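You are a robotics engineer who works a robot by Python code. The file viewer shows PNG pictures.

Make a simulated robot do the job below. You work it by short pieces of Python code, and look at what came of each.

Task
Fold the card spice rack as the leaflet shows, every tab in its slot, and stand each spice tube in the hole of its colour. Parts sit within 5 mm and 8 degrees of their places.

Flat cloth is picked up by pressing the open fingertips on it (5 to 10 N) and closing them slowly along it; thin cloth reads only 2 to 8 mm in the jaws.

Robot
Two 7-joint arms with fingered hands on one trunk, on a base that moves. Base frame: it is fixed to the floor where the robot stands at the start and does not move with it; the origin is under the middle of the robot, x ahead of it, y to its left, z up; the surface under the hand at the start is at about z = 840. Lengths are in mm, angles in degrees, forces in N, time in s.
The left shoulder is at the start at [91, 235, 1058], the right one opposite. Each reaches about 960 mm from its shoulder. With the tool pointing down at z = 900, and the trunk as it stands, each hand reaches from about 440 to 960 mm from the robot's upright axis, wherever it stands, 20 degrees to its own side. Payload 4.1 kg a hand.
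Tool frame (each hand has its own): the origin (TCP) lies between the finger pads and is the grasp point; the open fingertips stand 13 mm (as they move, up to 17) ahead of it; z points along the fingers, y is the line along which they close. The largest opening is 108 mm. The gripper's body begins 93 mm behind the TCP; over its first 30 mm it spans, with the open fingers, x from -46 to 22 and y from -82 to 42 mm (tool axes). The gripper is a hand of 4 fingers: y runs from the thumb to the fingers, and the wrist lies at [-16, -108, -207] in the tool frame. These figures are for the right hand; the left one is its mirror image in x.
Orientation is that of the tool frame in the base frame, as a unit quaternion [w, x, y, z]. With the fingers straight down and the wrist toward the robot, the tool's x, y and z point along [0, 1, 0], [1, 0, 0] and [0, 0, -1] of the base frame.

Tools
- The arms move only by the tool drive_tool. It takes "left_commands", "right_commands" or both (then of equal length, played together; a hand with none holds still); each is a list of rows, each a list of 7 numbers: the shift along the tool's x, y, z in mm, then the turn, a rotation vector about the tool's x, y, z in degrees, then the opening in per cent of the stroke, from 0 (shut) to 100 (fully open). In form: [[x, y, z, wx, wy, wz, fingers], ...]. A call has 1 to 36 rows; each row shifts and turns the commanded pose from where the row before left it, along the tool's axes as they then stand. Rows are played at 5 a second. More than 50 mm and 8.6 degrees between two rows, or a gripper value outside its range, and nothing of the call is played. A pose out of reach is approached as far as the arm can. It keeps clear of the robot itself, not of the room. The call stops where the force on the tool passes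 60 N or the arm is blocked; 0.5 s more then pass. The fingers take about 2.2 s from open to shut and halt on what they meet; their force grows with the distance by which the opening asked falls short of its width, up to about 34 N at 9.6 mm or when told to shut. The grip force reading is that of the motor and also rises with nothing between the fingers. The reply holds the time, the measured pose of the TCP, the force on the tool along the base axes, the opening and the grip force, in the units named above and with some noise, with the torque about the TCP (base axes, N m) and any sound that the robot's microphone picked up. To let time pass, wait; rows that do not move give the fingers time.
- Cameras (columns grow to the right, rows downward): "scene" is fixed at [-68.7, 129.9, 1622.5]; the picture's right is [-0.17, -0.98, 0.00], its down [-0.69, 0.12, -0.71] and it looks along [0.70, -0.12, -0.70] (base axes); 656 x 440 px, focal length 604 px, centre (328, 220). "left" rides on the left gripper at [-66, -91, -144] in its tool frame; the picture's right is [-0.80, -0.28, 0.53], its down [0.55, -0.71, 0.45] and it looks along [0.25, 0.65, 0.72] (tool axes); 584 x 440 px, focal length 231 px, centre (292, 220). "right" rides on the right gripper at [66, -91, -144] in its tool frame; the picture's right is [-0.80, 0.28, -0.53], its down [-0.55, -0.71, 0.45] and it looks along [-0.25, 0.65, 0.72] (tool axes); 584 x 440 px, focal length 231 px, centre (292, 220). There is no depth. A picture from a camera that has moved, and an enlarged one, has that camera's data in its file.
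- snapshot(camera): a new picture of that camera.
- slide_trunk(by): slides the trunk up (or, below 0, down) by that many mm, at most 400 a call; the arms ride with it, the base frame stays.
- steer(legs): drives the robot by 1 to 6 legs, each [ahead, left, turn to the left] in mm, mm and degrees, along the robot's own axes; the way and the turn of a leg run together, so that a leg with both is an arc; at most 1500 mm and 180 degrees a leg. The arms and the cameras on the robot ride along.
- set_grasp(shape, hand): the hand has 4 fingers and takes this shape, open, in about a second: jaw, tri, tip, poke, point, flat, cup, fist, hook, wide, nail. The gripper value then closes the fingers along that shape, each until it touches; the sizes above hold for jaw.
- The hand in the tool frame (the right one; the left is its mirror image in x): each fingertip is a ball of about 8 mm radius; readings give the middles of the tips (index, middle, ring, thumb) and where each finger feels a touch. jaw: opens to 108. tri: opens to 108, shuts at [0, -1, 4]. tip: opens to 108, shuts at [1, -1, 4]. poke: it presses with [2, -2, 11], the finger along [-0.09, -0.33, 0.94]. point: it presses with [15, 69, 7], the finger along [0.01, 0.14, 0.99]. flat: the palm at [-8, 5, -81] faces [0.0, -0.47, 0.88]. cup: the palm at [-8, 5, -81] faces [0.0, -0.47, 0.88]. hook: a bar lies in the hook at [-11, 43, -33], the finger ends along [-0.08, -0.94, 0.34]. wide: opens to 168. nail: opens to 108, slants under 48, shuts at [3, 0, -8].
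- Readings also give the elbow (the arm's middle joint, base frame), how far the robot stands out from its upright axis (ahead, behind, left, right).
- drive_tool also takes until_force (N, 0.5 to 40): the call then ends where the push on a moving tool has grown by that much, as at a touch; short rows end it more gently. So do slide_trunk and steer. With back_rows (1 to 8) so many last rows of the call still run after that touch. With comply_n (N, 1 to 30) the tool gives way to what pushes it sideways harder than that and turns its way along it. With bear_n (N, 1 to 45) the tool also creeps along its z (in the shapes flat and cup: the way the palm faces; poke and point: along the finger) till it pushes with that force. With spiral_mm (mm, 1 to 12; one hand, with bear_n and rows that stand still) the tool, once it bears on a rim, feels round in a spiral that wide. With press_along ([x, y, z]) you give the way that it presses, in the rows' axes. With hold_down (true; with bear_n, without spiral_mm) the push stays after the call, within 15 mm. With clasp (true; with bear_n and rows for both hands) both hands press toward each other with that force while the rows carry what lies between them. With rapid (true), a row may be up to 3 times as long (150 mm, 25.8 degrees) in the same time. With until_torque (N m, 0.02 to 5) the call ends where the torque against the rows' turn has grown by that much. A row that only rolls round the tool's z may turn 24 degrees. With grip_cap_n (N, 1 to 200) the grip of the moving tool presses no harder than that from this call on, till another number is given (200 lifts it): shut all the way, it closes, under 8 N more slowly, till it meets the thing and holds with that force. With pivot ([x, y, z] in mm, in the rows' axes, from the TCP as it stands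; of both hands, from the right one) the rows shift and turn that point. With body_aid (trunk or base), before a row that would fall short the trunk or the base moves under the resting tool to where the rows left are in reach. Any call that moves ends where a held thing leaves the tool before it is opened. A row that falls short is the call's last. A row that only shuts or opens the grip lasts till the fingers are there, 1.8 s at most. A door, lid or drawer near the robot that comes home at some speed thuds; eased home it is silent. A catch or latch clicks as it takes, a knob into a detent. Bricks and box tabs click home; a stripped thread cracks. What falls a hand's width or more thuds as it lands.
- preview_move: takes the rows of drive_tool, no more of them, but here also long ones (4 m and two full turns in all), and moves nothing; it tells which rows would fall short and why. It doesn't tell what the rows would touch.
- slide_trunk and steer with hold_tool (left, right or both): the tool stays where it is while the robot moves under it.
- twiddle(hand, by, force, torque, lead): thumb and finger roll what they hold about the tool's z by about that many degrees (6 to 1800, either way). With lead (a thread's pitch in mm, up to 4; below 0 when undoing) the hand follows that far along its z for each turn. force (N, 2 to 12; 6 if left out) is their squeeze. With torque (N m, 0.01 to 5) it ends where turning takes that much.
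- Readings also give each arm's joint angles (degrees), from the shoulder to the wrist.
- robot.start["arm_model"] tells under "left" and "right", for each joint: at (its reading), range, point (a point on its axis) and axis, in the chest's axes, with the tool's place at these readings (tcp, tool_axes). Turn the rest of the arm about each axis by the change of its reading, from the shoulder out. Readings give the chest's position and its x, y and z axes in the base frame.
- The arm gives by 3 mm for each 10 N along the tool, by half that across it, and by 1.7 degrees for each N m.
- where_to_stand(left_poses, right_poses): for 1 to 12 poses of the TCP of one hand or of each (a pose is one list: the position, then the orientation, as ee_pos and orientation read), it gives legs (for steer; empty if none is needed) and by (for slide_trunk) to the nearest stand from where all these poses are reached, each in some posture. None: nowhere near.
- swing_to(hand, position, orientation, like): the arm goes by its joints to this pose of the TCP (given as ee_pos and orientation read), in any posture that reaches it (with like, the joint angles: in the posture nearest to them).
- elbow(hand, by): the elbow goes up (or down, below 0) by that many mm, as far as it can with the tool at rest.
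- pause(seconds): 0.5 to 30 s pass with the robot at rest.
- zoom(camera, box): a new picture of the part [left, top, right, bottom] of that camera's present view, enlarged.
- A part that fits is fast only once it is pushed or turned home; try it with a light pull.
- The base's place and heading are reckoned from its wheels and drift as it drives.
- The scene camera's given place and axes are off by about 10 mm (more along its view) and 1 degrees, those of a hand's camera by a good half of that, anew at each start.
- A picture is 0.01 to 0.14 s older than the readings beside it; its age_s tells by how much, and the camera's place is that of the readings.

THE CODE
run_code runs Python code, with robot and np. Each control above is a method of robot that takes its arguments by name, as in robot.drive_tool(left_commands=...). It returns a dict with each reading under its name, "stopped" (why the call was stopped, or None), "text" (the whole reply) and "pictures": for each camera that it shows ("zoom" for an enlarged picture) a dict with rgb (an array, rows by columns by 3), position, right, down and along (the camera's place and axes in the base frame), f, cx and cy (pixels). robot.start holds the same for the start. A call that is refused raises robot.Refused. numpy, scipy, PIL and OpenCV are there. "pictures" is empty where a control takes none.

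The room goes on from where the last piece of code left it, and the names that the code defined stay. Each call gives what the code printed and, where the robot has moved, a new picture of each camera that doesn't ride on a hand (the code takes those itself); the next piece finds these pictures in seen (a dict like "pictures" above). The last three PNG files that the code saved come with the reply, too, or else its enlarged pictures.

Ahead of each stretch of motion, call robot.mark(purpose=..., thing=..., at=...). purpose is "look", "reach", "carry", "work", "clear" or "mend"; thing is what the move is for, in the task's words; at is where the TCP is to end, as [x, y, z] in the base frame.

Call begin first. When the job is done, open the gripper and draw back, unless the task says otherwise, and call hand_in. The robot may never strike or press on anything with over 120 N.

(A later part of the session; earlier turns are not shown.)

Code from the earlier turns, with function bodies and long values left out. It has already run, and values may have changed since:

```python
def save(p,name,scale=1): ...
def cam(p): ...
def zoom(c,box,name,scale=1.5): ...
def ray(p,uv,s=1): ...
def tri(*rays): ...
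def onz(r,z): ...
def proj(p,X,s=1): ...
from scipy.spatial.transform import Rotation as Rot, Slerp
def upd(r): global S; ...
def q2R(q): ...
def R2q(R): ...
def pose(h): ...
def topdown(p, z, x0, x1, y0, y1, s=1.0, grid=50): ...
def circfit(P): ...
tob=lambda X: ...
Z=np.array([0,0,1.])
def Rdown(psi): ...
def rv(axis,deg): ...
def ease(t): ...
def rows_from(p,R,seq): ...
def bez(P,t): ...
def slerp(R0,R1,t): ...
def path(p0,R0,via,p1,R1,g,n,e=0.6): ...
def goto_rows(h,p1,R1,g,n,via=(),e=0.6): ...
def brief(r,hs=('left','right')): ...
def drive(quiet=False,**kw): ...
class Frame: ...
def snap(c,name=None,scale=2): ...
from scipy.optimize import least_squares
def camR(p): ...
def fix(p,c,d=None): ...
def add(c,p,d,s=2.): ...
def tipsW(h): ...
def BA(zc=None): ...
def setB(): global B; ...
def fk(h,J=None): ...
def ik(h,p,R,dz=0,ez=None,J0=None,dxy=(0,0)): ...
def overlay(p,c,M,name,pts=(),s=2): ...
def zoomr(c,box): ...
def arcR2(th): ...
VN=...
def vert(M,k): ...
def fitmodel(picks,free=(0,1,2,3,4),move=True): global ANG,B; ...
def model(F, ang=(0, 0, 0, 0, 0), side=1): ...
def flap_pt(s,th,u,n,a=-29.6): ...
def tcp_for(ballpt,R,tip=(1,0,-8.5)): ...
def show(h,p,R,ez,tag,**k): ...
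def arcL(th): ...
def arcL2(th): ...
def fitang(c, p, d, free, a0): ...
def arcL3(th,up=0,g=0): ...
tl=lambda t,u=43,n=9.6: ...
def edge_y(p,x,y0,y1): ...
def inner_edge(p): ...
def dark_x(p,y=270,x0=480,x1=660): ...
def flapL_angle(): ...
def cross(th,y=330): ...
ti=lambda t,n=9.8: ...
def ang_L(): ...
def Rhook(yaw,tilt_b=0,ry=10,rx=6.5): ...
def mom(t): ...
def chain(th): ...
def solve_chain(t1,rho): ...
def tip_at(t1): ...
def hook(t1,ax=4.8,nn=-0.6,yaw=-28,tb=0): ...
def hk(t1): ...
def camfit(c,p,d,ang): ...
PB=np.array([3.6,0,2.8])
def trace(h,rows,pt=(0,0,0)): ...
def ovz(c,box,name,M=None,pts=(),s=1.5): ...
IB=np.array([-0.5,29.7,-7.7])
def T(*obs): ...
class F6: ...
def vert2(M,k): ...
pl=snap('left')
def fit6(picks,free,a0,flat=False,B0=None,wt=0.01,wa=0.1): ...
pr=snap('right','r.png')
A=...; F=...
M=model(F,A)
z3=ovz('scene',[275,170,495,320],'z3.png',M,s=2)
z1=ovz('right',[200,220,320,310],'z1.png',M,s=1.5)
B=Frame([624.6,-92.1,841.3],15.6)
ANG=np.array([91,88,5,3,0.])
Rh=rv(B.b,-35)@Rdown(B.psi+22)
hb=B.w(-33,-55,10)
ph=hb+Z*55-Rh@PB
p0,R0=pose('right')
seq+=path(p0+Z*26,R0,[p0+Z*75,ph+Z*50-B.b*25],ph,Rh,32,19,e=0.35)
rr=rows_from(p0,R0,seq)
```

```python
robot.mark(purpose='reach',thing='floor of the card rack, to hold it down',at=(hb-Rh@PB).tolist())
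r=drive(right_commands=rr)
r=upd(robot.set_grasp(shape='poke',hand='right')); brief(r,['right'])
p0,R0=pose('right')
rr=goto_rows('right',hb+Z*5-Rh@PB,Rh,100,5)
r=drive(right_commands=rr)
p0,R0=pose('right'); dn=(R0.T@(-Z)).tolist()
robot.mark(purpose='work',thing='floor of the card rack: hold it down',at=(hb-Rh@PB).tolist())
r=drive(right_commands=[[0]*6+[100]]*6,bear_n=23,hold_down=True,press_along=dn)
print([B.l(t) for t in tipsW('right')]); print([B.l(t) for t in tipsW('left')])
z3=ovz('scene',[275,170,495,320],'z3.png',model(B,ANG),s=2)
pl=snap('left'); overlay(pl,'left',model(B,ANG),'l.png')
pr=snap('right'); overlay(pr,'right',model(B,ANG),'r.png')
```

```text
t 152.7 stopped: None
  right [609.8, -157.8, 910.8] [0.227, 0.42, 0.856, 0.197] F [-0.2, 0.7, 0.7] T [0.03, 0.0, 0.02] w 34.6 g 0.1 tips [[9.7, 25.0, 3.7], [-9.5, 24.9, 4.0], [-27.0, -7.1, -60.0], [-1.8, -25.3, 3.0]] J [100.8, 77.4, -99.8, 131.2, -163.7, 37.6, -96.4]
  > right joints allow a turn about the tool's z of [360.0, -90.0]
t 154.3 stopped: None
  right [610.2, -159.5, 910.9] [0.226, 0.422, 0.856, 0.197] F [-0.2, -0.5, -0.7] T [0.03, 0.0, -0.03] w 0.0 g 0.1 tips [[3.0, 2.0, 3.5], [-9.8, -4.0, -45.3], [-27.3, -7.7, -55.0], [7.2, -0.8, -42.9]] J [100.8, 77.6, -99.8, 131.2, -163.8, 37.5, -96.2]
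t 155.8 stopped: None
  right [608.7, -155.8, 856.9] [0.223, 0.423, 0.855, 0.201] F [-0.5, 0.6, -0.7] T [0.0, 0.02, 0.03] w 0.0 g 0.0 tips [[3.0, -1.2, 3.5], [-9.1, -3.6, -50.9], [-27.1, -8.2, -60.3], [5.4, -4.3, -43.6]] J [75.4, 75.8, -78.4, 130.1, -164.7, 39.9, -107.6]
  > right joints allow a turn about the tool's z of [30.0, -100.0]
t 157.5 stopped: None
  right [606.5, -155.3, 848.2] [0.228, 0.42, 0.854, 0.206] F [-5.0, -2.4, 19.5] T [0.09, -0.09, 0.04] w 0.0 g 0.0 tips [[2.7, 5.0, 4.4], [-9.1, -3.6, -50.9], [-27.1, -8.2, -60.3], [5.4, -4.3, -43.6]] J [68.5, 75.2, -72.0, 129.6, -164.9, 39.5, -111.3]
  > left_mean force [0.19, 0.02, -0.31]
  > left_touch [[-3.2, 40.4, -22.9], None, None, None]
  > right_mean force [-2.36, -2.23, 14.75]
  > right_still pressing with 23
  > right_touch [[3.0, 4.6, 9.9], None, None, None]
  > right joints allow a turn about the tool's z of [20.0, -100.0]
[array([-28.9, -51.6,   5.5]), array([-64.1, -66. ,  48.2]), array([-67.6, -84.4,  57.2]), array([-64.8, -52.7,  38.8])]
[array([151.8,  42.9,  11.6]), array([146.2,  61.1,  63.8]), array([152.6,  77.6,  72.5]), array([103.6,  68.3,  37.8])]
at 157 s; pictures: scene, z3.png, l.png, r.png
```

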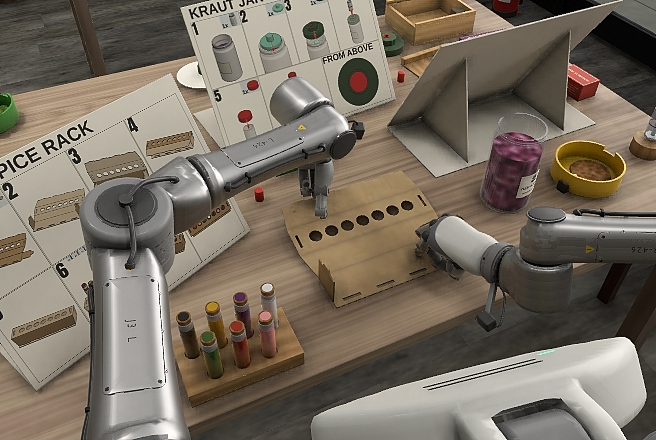

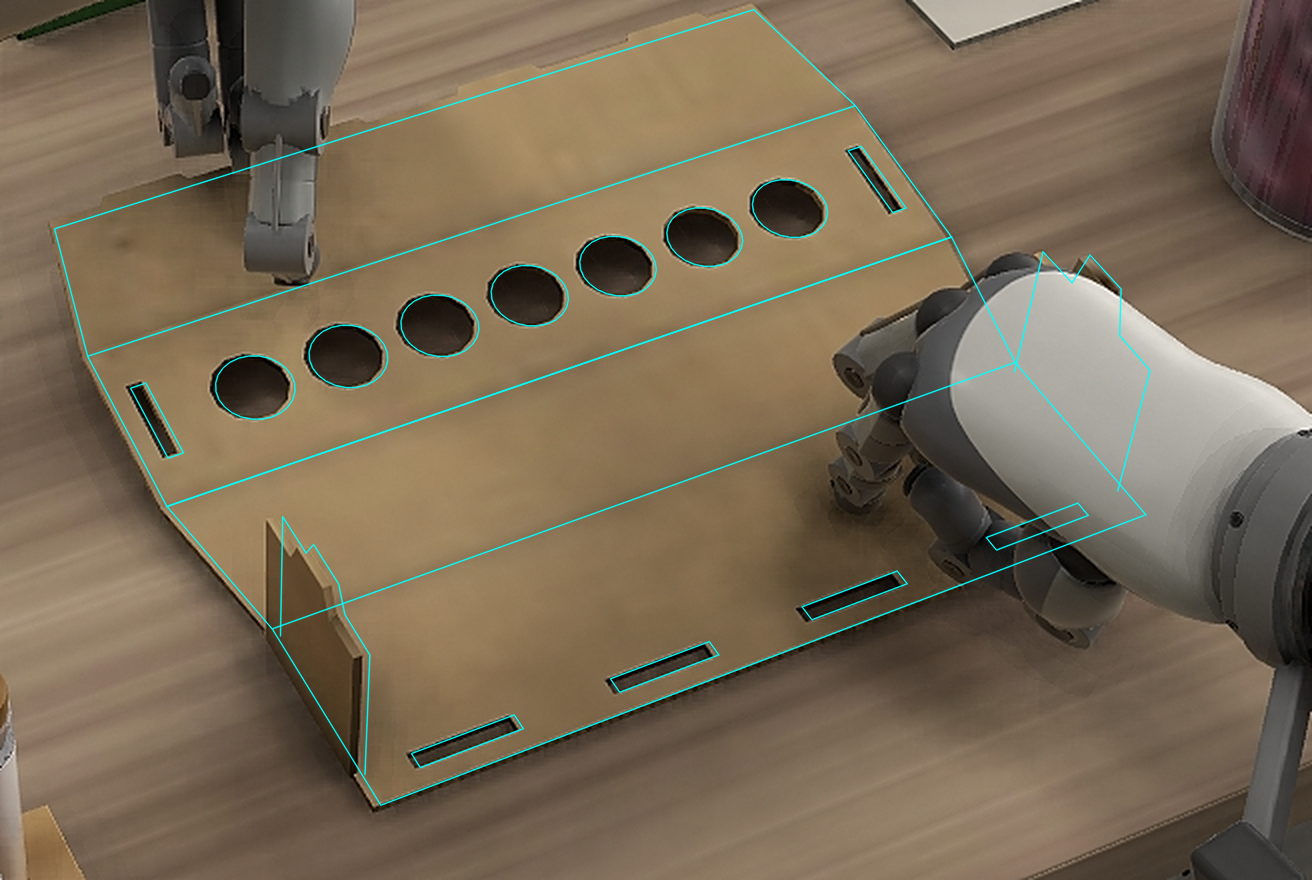

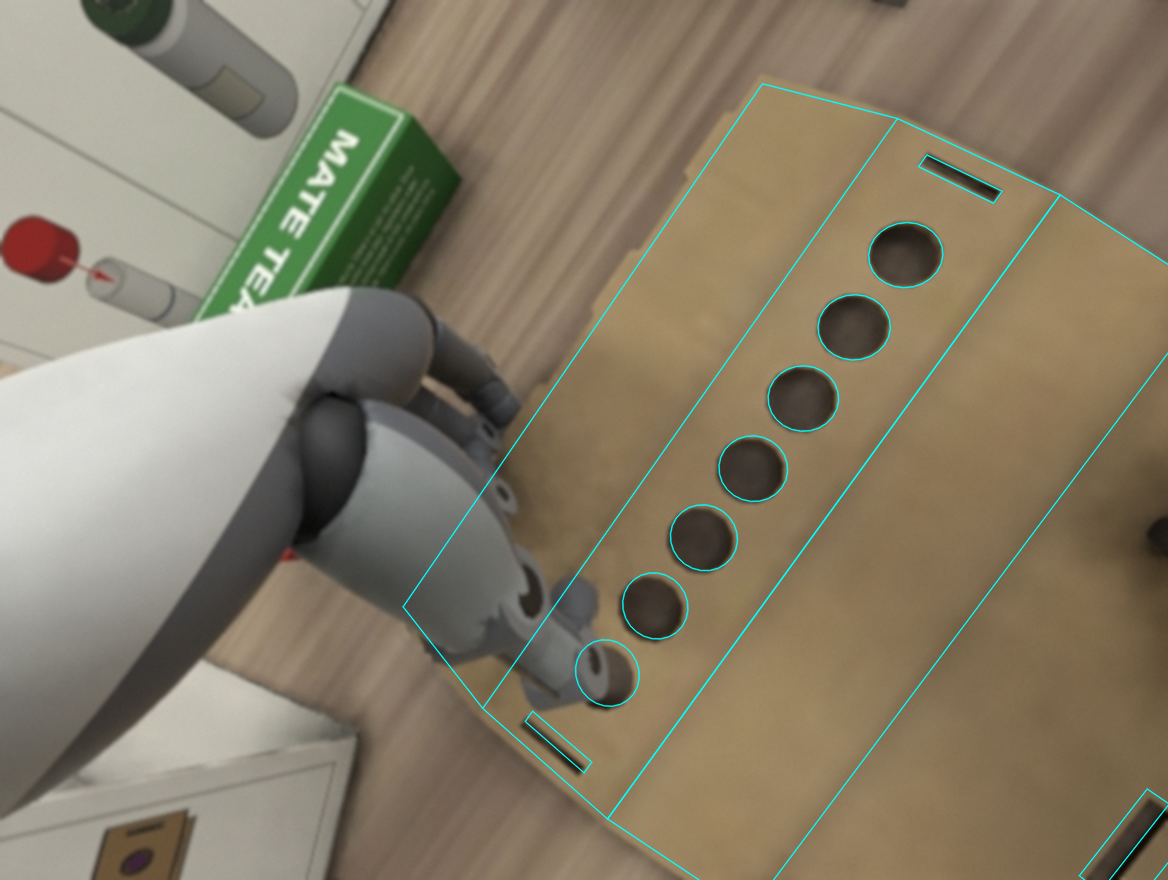

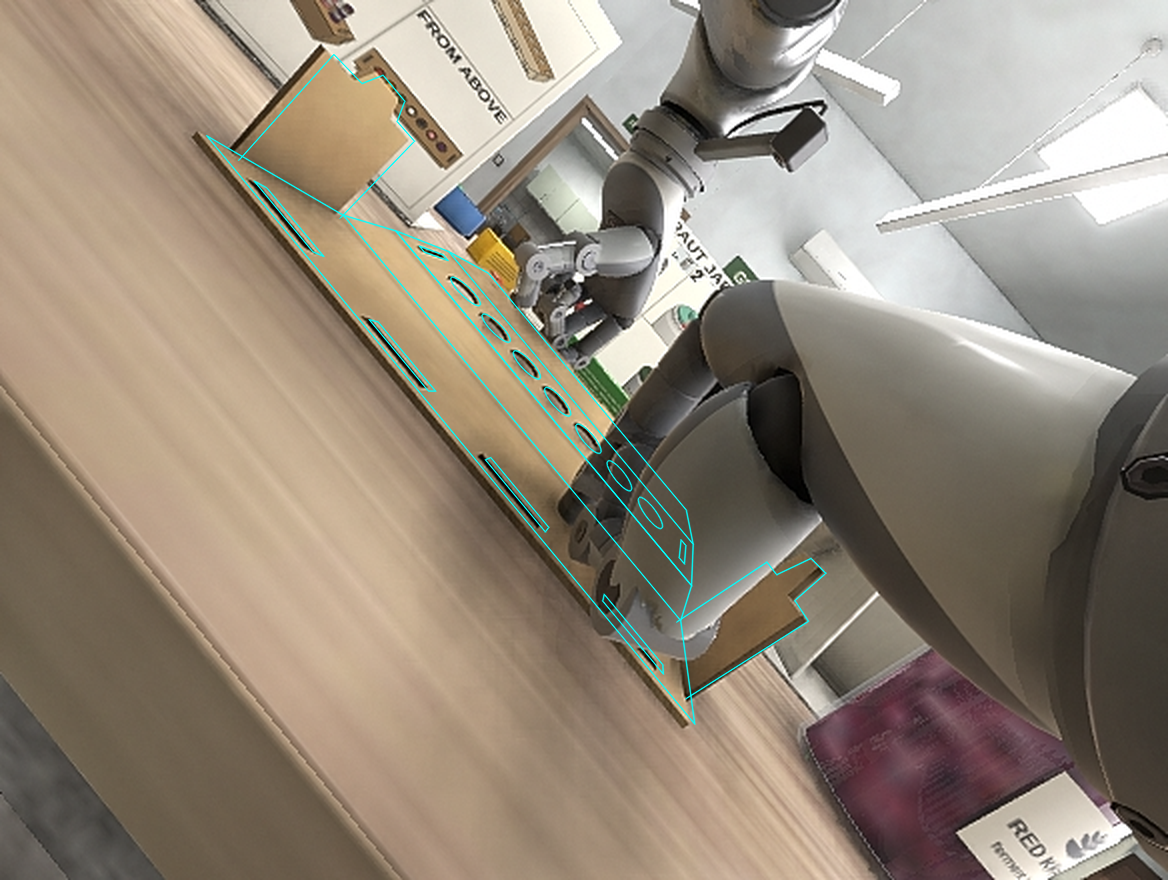

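```python
B=Frame([624.2,-91.2,841.3],15.6)
def edge_at(t1,rho):
    th,F=solve_chain(t1,rho); P,al=chain(th); return P[3]+np.array([0,0.5]),al[2],th
def ball_at(t1):
    rho=np.interp(t1,[5,15,40,90],[1.0,0.6,0.35,0.2])
    E,al,th=edge_at(t1,rho); d=10+7*(al-np.radians(8))
    e=np.array([np.cos(al),np.sin(al)]); return E-d*e+9.5*np.array([e[1],-e[0]]),al,th,E
for t in (5,10,20,30,40,45,50,60,70,80,85): 
    q,al,th,E=ball_at(t); print(t,q,round(np.degrees(al)),th,E)
pL,RL=pose('left'); b0=B.l(pL+RL@IB); print(b0)
def RK(yaw,rx,ry=-5): return Rdown(B.psi+yaw)@rv([0,1,0],ry)@rv([1,0,0],rx)
print(np.degrees(Rot.from_matrix(RL.T@RK(-23.3,25)).as_rotvec()))
seq=[];n=16
for i in range(1,n+1):
    t=0.5*ease(i/n)+0.5*i/n; t1=5.3+(45-5.3)*t
    q=ball_at(t1)[0]; R=RK(-23.3-12*t,25+7*t)
    seq.append((B.w(q[0],b0[1],q[1])-R@IB,R,41))
rl=rows_from(pL,RL,seq); print(trace('left',rl,IB)[:,:3].T)
print(robot.preview_move(left_commands=rl)['text'])
```

```text
5 [152.7   8.6] 7 [5.  2.5 0. ] [161.3  19.3]
10 [149.3  28.4] 17 [10.   5.8  1.6] [157.1  40.8]
20 [134.4  65.5] 38 [20.  12.7  4.9] [139.4  81.3]
30 [109.3  96.9] 59 [30.  20.3  8.6] [109.5 115.7]
40 [ 83.3 116.6] 75 [40.  24.5 10.6] [ 78.8 136.7]
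45 [ 72.2 123. ] 81 [45.  24.8 10.8] [ 65.9 143.2]
50 [ 60.7 128.4] 86 [50.  25.2 10.9] [ 52.5 148.5]
60 [ 36.6 135.8] 97 [60.  25.8 11.2] [ 24.6 155.3]
70 [ 11.9 138.7] 108 [70.  26.4 11.4] [ -4. 157.]
80 [-12.7 137.3] 119 [80.  27.  11.7] [-32.3 153.4]
85 [-24.7 134.9] 124 [85.  27.3 11.8] [-46.1 149.7]
[151.4  42.   12.1]
[ 0.1 -0.2 -0.4]
[[151.8 150.5 148.4 145.5 141.5 136.3 130.  122.6 114.4 105.4  96.1  89.6  84.5  79.7  75.5  72.2]
 [ 42.   42.   42.   42.   42.   42.   42.   42.   42.   42.   42.   42.   42.   42.   42.   42. ]
 [ 15.7  23.1  31.7  41.3  51.5  62.   72.5  82.6  91.9 100.3 107.6 112.3 115.9 118.9 121.3 123. ]]
every row is in reach
left fingertips at the last pose, as now bent (base frame): [[684.0, -32.0, 964.0], [683.0, -16.0, 1017.0], [690.0, 1.0, 1025.0], [637.0, -11.0, 995.0]]
at 157 s; pictures: scene
```

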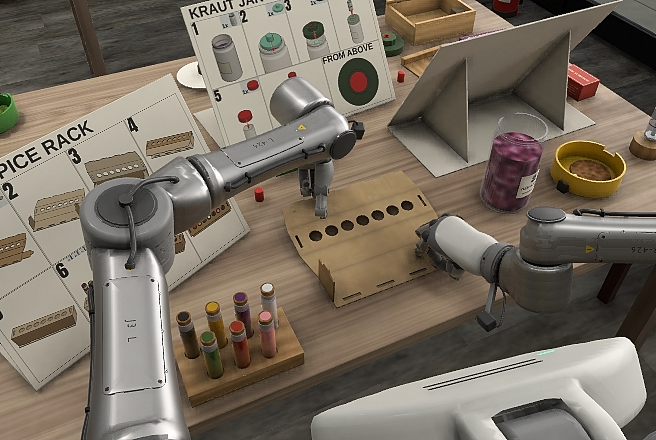

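```python
seq=[];n=10
for i in range(1,n+1):
    t=0.4*ease(i/n)+0.6*i/n; t1=5.3+(26-5.3)*t
    q=ball_at(t1)[0]; q=q*(1-2.0*min(1,i/3)/np.linalg.norm(q)); R=RK(-23.3-6*t,25+4*t)
    seq.append((B.w(q[0],b0[1],q[1])-R@IB,R,41))
rl=rows_from(pL,RL,seq)
robot.mark(purpose='work',thing='back wall of the card rack: fold it up',at=seq[-1][0].tolist())
r=drive(left_commands=rl)
print([B.l(t) for t in tipsW('left')],r['right_ft_force'])
A=np.r_[ANG[:2],ball_at(26)[2]]; print(A)
z3=ovz('scene',[265,140,505,310],'z3.png',model(B,A),s=2)
pl=snap('left'); overlay(pl,'left',model(B,A),'l.png')
pr=snap('right'); overlay(pr,'right',model(B,A),'r.png')
```

```text
t 160.1 stopped: None
  left [698.5, -11.6, 934.5] [-0.168, 0.766, 0.592, -0.187] F [1.8, 0.5, -0.1] T [0.01, -0.03, 0.01] w 46.6 g 0.0 tips [[-0.3, 30.4, -7.4], [9.6, -3.3, -50.5], [26.4, -8.3, -59.4], [1.3, -30.0, -8.5]] J [97.5, 30.3, -76.0, 72.2, 97.7, -82.6, 49.0]
  > left_touch [[-2.4, 23.6, -8.8], [9.9, 20.5, -25.3], None, None]
  > right_still pressing with 23
  > right_touch [[4.5, 3.4, 9.7], None, None, None]
  > left joints allow a turn about the tool's z of [60.0, -70.0]
[array([118.9,  41.2,  85.1]), array([118.2,  58.2, 138.1]), array([126.7,  73.7, 146.8]), array([ 75.1,  70.2, 114.9])] [1.7, -0.4, 22.4]
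[91.  88.  26.  17.2  7.1]
at 160 s; pictures: scene, z3.png, l.png, r.png
```

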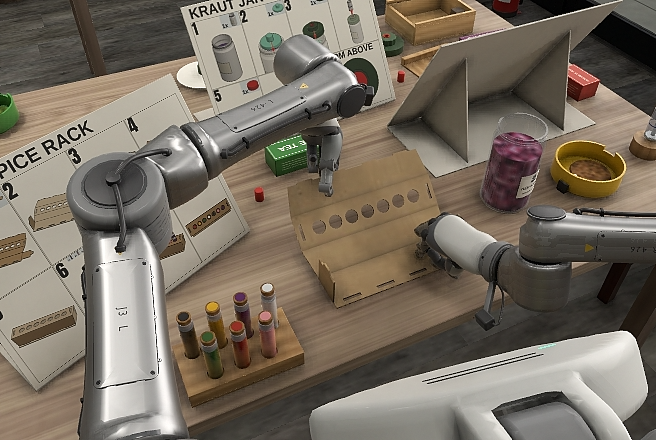

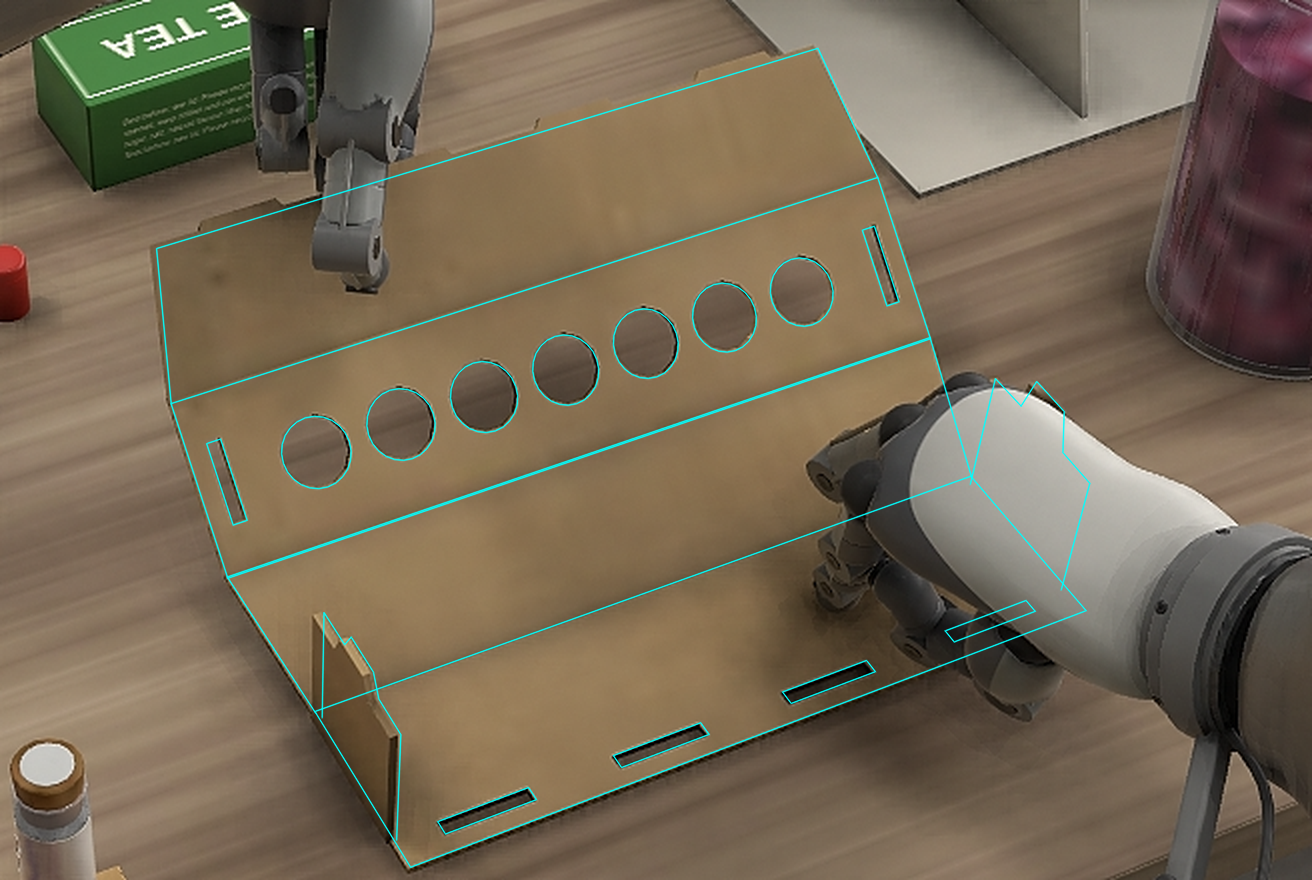

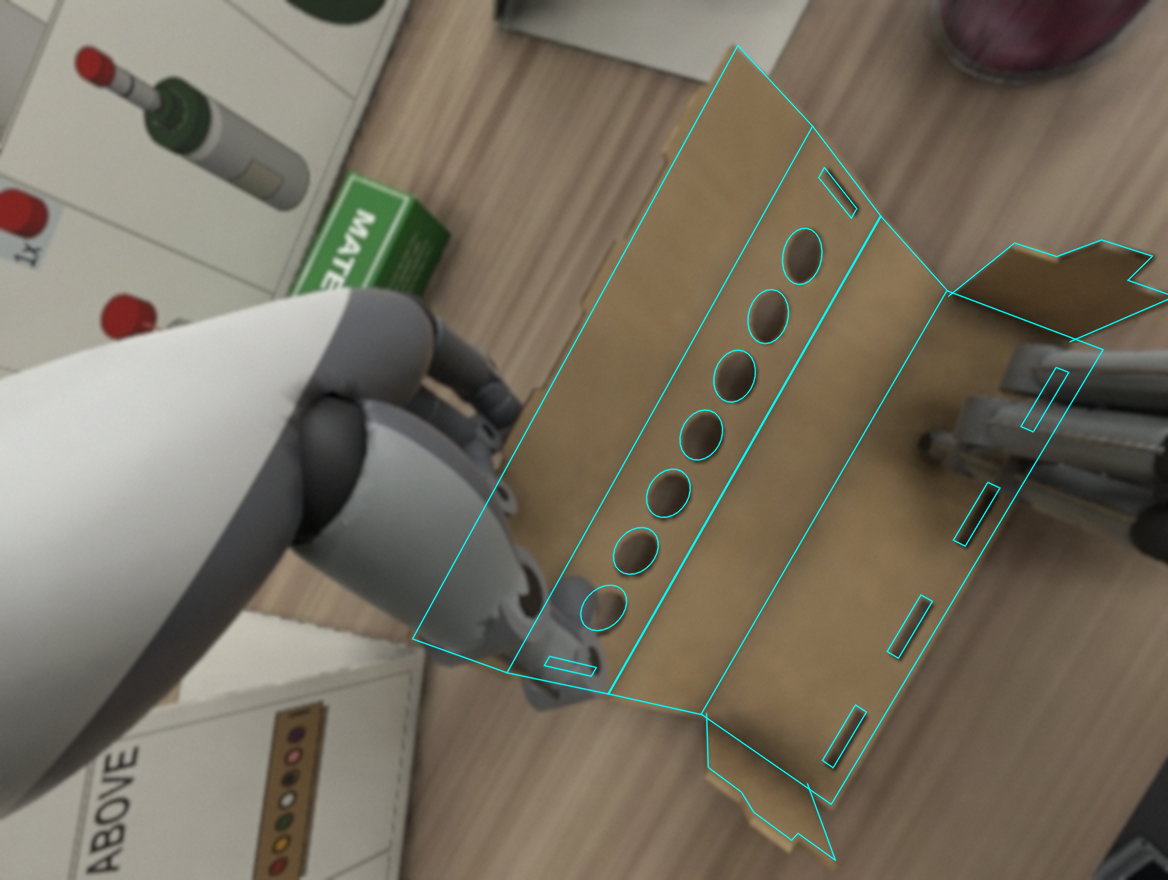

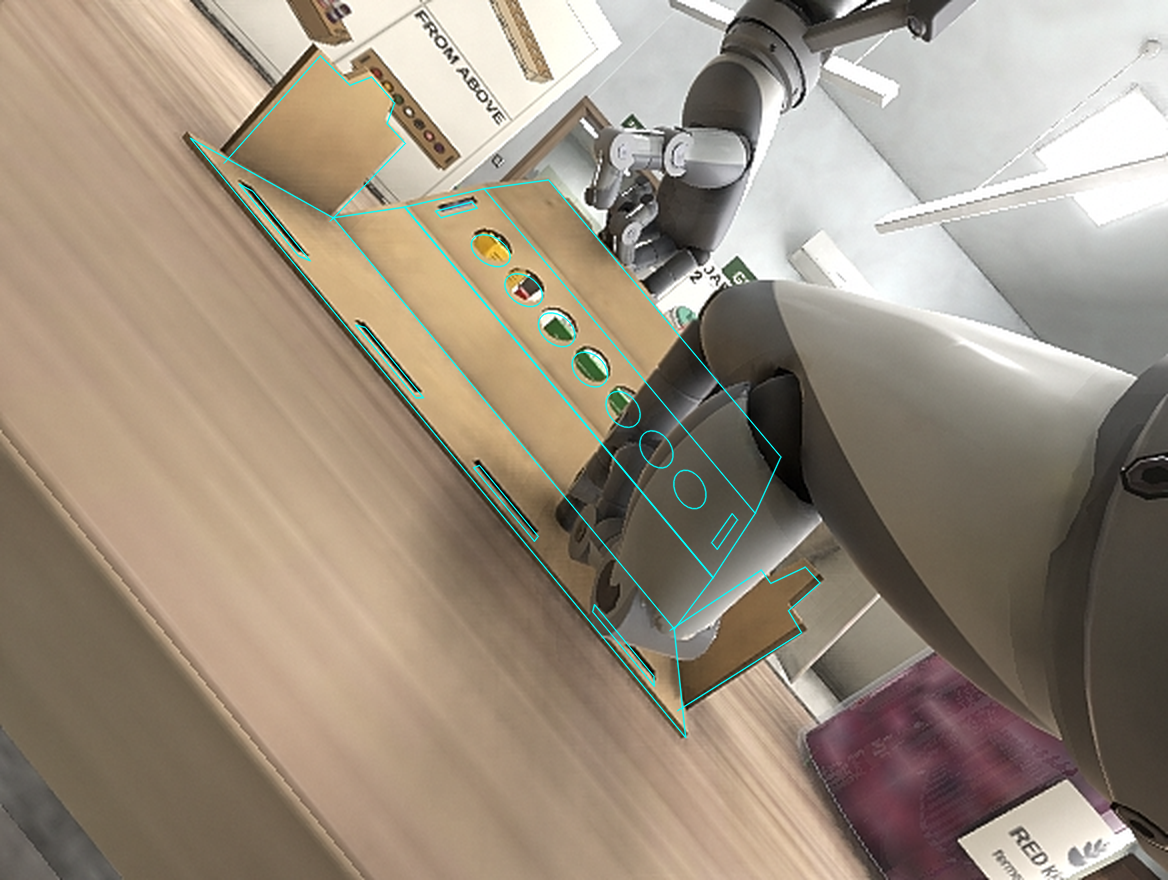

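```python
pL,RL=pose('left')
seq=[];n=16
for i in range(1,n+1):
    t=0.4*ease(i/n)+0.6*i/n; t1=26+(72-26)*t**1.25
    q=ball_at(t1)[0]; q=q*(1-(2.0-3.5*t)/np.linalg.norm(q)); R=RK(-29.3-26*t,29+6*t)
    seq.append((B.w(q[0],b0[1]-3*t,q[1])-R@IB,R,41))
rl=rows_from(pL,RL,seq); print(trace('left',rl,IB)[:,:3].T); print(trace('left',rl,[1,-31,-8])[:,:3].T)
t_=robot.preview_move(left_commands=rl)['text']; print(t_)
if t_.startswith('every row'):
    robot.mark(purpose='work',thing='back wall of the card rack: fold it up',at=seq[-1][0].tolist())
    r=drive(left_commands=rl)
    print([B.l(t) for t in tipsW('left')],r['right_ft_force'],r['left_elbow'])
    A=np.r_[ANG[:2],ball_at(72)[2]]; print(A)
    z3=ovz('scene',[265,120,535,320],'z3.png',model(B,A),s=2)
    pl=snap('left'); overlay(pl,'left',model(B,A),'l.png')
    pr=snap('right'); overlay(pr,'right',model(B,A),'r.png')
```

```text
[[116.7 112.8 107.4 100.3  92.   86.   79.1  71.3  63.   54.2  45.3  36.5  28.   20.   13.    7. ]
 [ 41.9  41.7  41.5  41.4  41.2  40.9  40.7  40.5  40.3  40.   39.8  39.6  39.4  39.3  39.1  39. ]
 [ 86.8  91.1  96.6 102.9 109.2 113.9 118.6 123.2 127.4 131.1 134.2 136.6 138.3 139.4 140.1 140.3]]
[[ 73.2  70.2  65.7  59.8  52.7  48.1  42.6  36.3  29.4  22.2  14.8   7.4   0.2  -6.4 -12.4 -17.5]
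 [ 72.1  72.9  73.7  74.6  75.6  76.5  77.4  78.2  79.   79.7  80.4  80.9  81.4  81.8  82.1  82.3]
 [116.4 121.1 126.9 133.5 140.2 145.3 150.4 155.4 160.  164.1 167.5 170.3 172.3 173.8 174.6 175.1]]
every row is in reach
left fingertips at the last pose, as now bent (base frame): [[622.0, -51.0, 980.0], [630.0, -38.0, 1034.0], [642.0, -25.0, 1041.0], [587.0, -17.0, 1014.0]]
t 164.7 stopped: None
  left [600.6, -32.3, 991.3] [-0.256, 0.867, 0.393, -0.167] F [0.1, 0.7, 0.4] T [0.01, -0.03, 0.0] w 44.1 g 0.1 tips [[-0.4, 28.7, -7.9], [9.6, -3.3, -50.5], [26.4, -8.3, -59.4], [1.3, -30.0, -8.5]] J [102.0, 31.0, -70.7, 82.1, 107.6, -92.3, 34.3]
  > left_touch [[-3.8, 26.4, 1.2], None, None, None]
  > right_still pressing with 23
  > right_touch [[5.9, 2.6, 10.7], None, None, None]
  > left joints allow a turn about the tool's z of [70.0, -100.0]
[array([  8. ,  39.3, 139.9]), array([ 19.2,  49. , 192.1]), array([ 34.3,  58.1, 200.7]), array([-15.2,  81.1, 174.1])] [4.0, 0.5, 23.2] [462.5, 266.2, 1179.3]
[91.  88.  72.  26.5 11.5]
at 165 s; pictures: scene, z3.png, l.png, r.png
```

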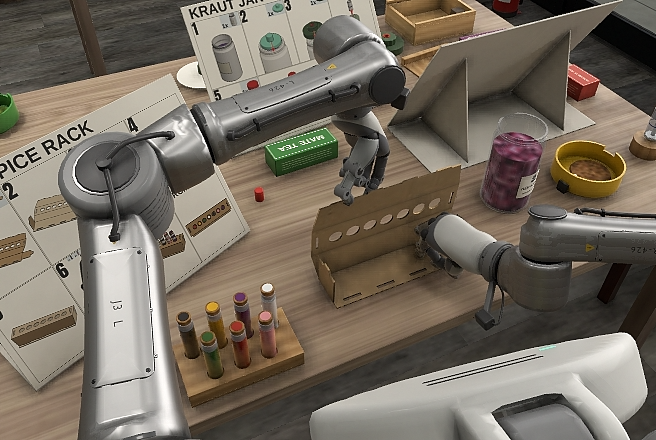

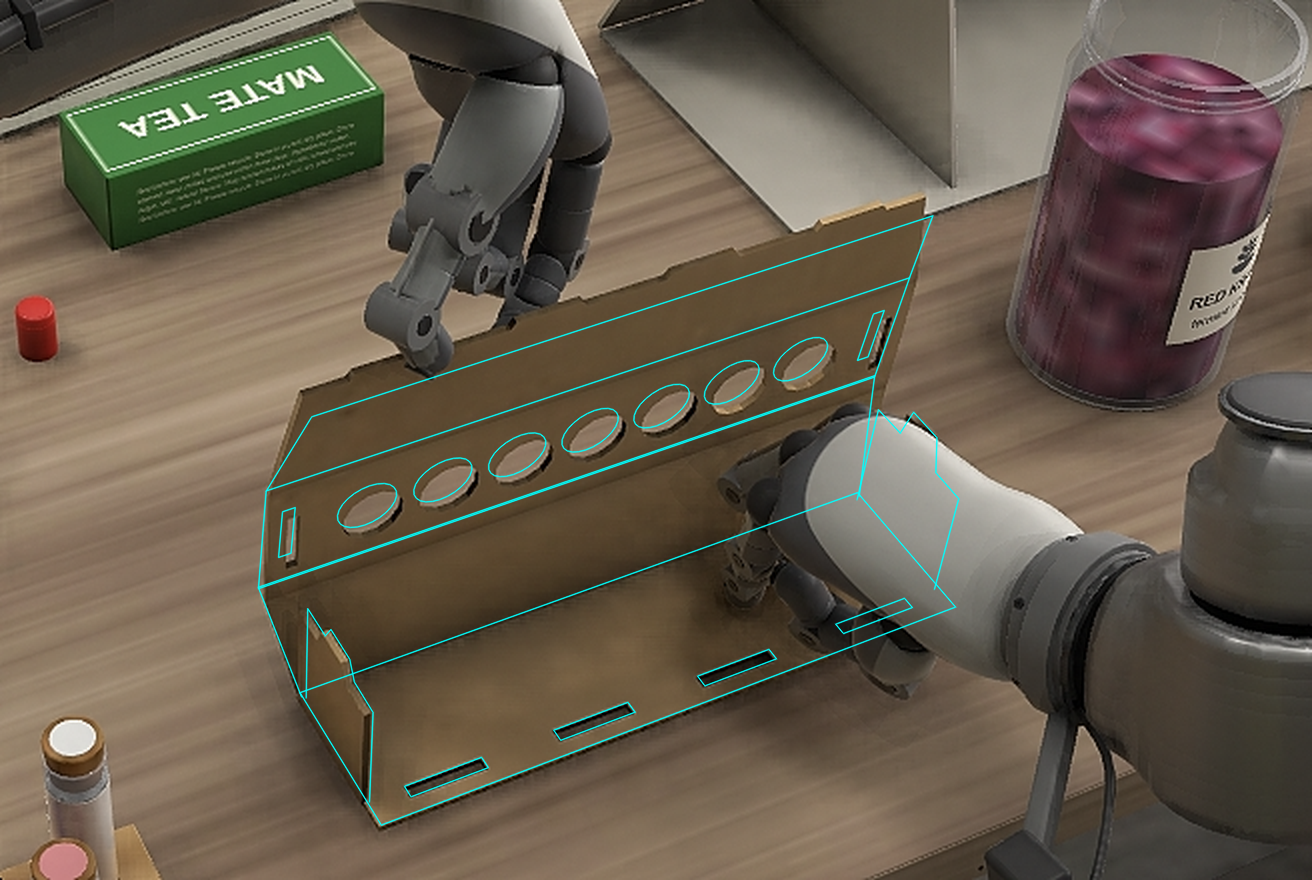

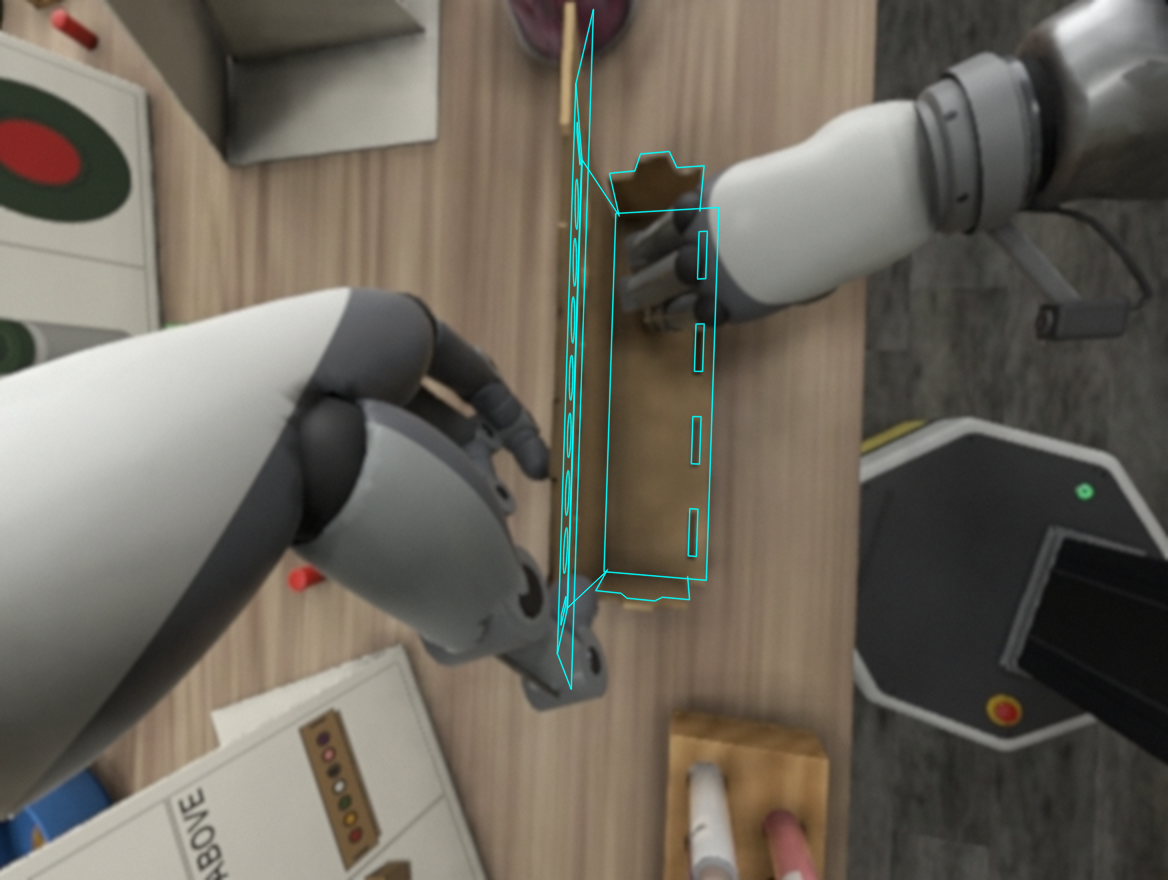

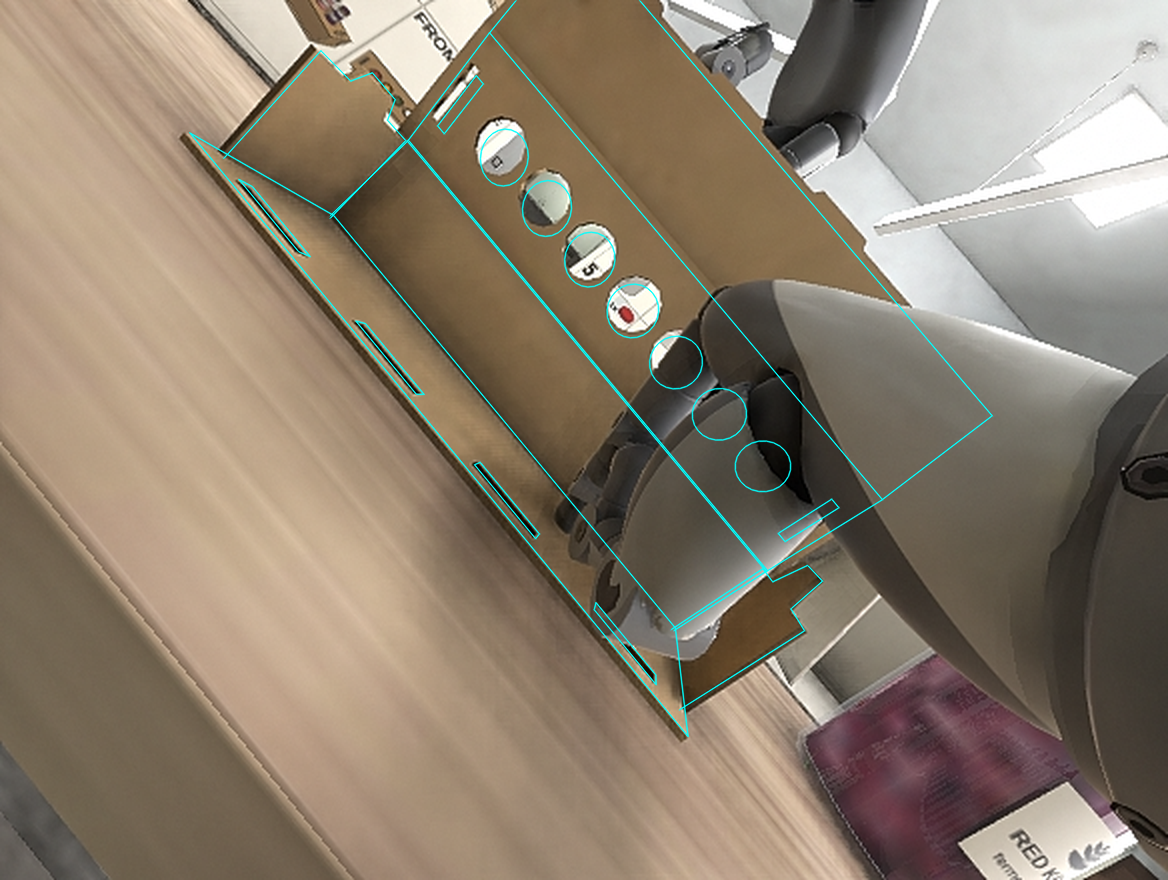

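```python
F,A=fit6([('scene',z3,{'FL':(380,825),'FEl':(301,392),'FEr':(925,197),'H0':(372,512),'H3':(596,435),'H6':(807,365),'s00':(405,786),'s02':(488,769),'s20':(698,678),'s22':(776,658)}),
     ('right',pr,{'H0':(501,146),'H1':(546,196),'H2':(591,249),'H3':(635,304),'FL':(188,132)})],(2,3,4),[91,88,74,22,5],flat=True,wa=0.02)
M=model(F,A); print([F.l(X) for X in M['front']],[F.l(t) for t in tipsW('left')])
z3=ovz('scene',[265,120,535,320],'z3.png',M,s=2)
z4=ovz('left',[270,260,370,335],'z4.png',M,s=2)
z5=ovz('left',[280,55,380,130],'z5.png',M,s=2)
r=upd(robot.snapshot(camera='left')); print(r['left_ft_force'],r['right_ft_force'])
```

```text
O [623.9 -90.5 841.3] psi,pitch,roll [15.6 -0.  -0. ] ang [91.  88.  82.3 10.2  6.4] res [-0.   0.5  0.2  1.  -0.5 -0.7  0.3  0.2  0.4  0.6  0.6 -0.1 -0.8  0.5 -0.4 -0.1 -0.7 -0.4 -0.3  0.6  1.  -0.3  0.4  1.  -0.   0.8  0.2 -0.2 -0.  -0.4]
[array([  2.9, 135.3, 112.1]), array([ -4.8, 125.4, 161.4]), array([  -4.8, -125.4,  161.4]), array([   2.9, -135.3,  112.1])] [array([  8.1,  38.5, 140. ]), array([ 19.3,  48.1, 192.1]), array([ 34.4,  57.2, 200.8]), array([-15.1,  80.3, 174.1])]
Traceback (most recent call last):
  File "code94", line 8, in <module>
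    r=upd(robot.snapshot(camera='left')); print(r['left_ft_force'],r['right_ft_force'])
                                                ~^^^^^^^^^^^^^^^^^
KeyError: 'left_ft_force'
at 165 s; pictures: z3.png, z4.png, z5.png
```

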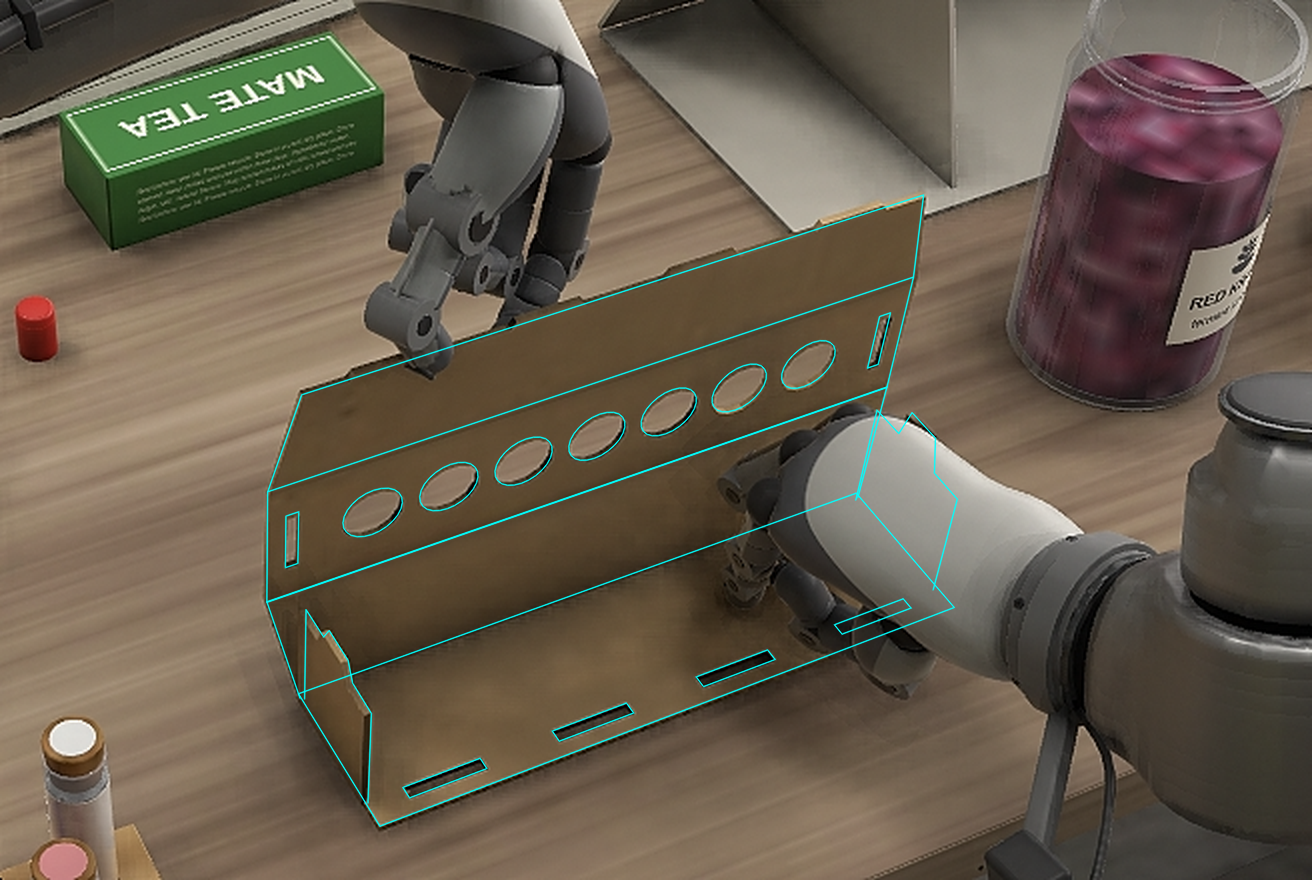

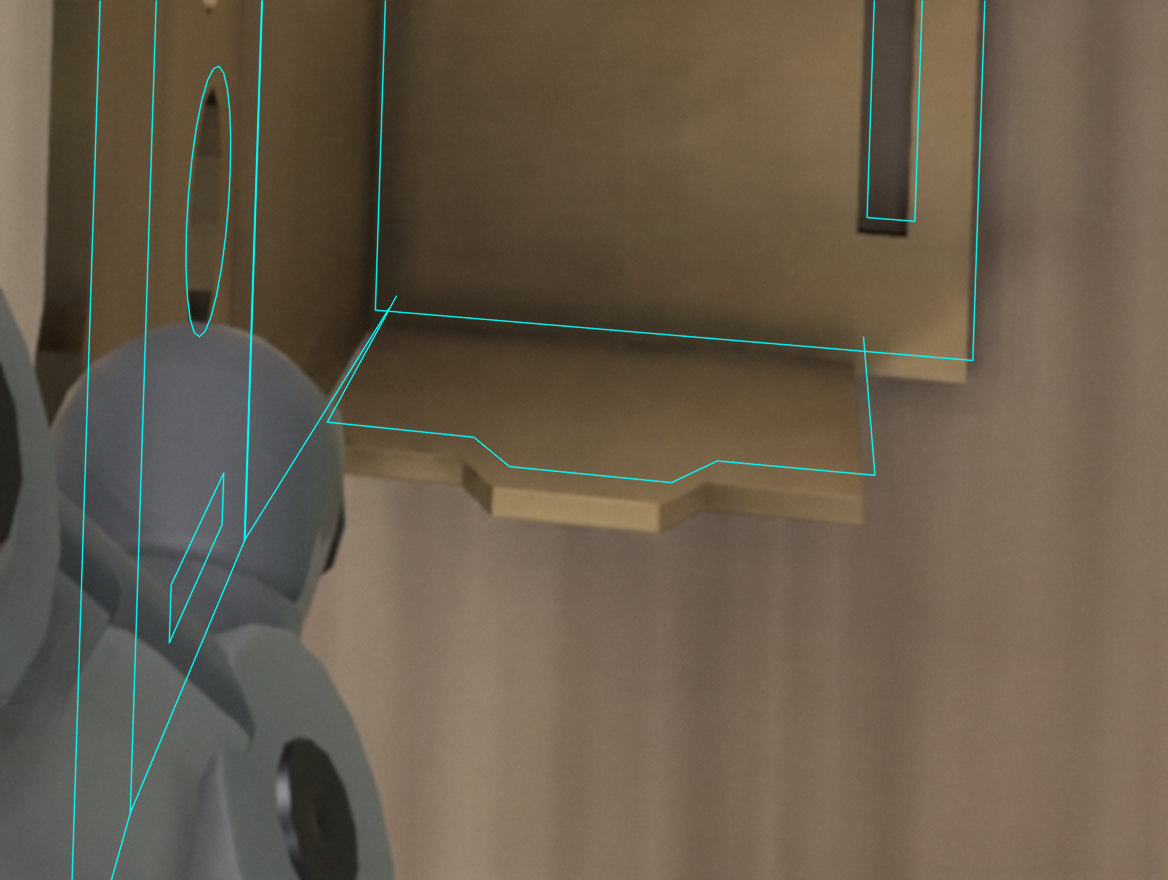

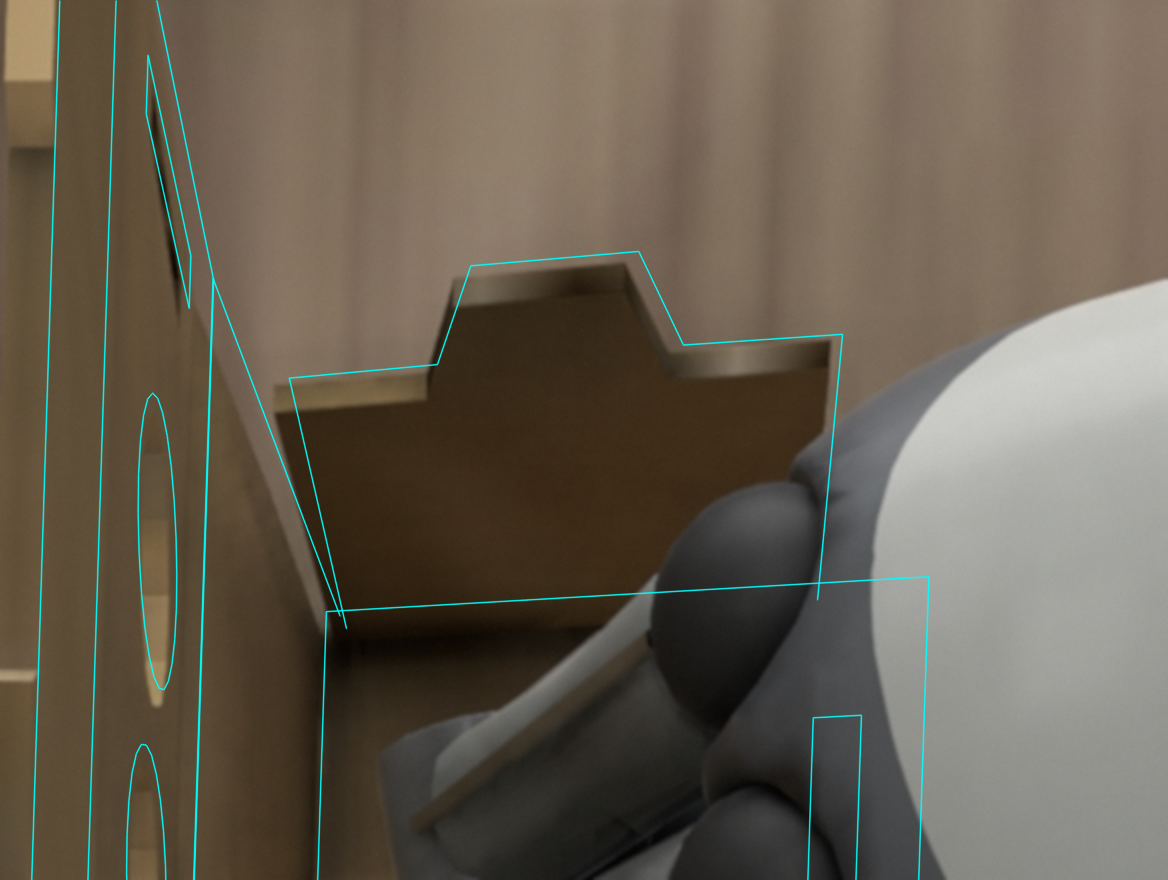

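```python
B=Frame([623.9,-90.7,841.3],15.6); ANG=np.array([91,88,82.3,10.2,6.4])
pL,RL=pose('left'); q0=B.l(pL+RL@IB); print(q0)
def IBg(g): return np.array([np.interp(g,[41,68],[-0.5,-2]),np.interp(g,[41,68],[29.7,45]),np.interp(g,[41,55,68],[-7.7,-7,4])])
seq=[];n1=8;n2=10
for i in range(1,n1+1):
    t=i/n1; tt=0.5*ease(t)+0.5*t
    R=RK(-55.3-41*tt,35,-5-5*tt); q=q0+np.array([-20*tt,-4*tt,6*min(1,2*t)])
    seq.append((B.w(*q)-R@IB,R,41))
q1=q
for i in range(1,n2+1):
    t=i/n2; tt=0.6*ease(t)+0.4*t; g=41+27*t
    R=RK(-96.3+8*tt**2,35*(1-tt),-10-2*tt); q=q1+np.array([5*tt,-44*tt,-22*tt])
    seq.append((B.w(*q)-R@IBg(g),R,g))
rl=rows_from(pL,RL,seq); print(max(np.linalg.norm(r[3:6]) for r in rl))
print(np.array([B.l(p+R@IBg(g)) for p,R,g in seq]).T); print(np.array([B.l(p+R@(IBg(g)*[-2,-1,1])) for p,R,g in seq]).T)
t_=robot.preview_move(left_commands=rl)['text']; print(t_)
for th in ([90,12,6],[90,10,3],[88,10,3]): print(chain(th)[0].T)
```

```text
[  8.4  38.1 139.2]
6.372992542777004
[[  6.8   4.4   1.5  -1.6  -4.7  -7.5  -9.9 -11.6 -11.3 -10.9 -10.3  -9.7  -9.1  -8.4  -7.8  -7.3  -6.9  -6.6]
 [ 37.8  37.3  36.7  36.1  35.5  34.9  34.5  34.1  31.6  27.9  23.1  17.8  12.1   6.5   1.1  -3.6  -7.4  -9.9]
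 [140.7 142.2 143.7 145.2 145.2 145.2 145.2 145.2 144.  142.1 139.7 137.  134.2 131.4 128.7 126.3 124.5 123.2]]
[[-14.5 -12.7 -10.4  -7.8  -5.   -2.4  -0.3   1.1   2.3   3.4   4.2   4.5   4.2   3.2   1.7  -0.2  -2.   -3.4]
 [ 81.8  83.1  84.2  84.7  84.6  83.8  82.7  81.7  82.8  83.4  83.5  83.2  82.6  81.7  80.7  79.9  79.6  80.3]
 [174.5 175.9 177.4 178.8 178.7 178.6 178.6 178.5 177.1 173.9 169.  162.8 155.5 147.7 139.8 132.4 126.3 122. ]]
every row is in reach
left fingertips at the last pose, as now bent (base frame): [[620.0, -85.0, 975.0], [628.0, -48.0, 1015.0], [644.0, -39.0, 1020.0], [603.0, -28.0, 975.0]]
[[  0.    0.  -12.5 -27.9]
 [  0.   52.5 111.1 158.6]]
[[  0.    0.  -10.4 -21.6]
 [  0.   52.5 111.5 160.2]]
[[  0.    1.8  -6.5 -16. ]
 [  0.   52.5 111.8 160.9]]
at 165 s; pictures: scene
```

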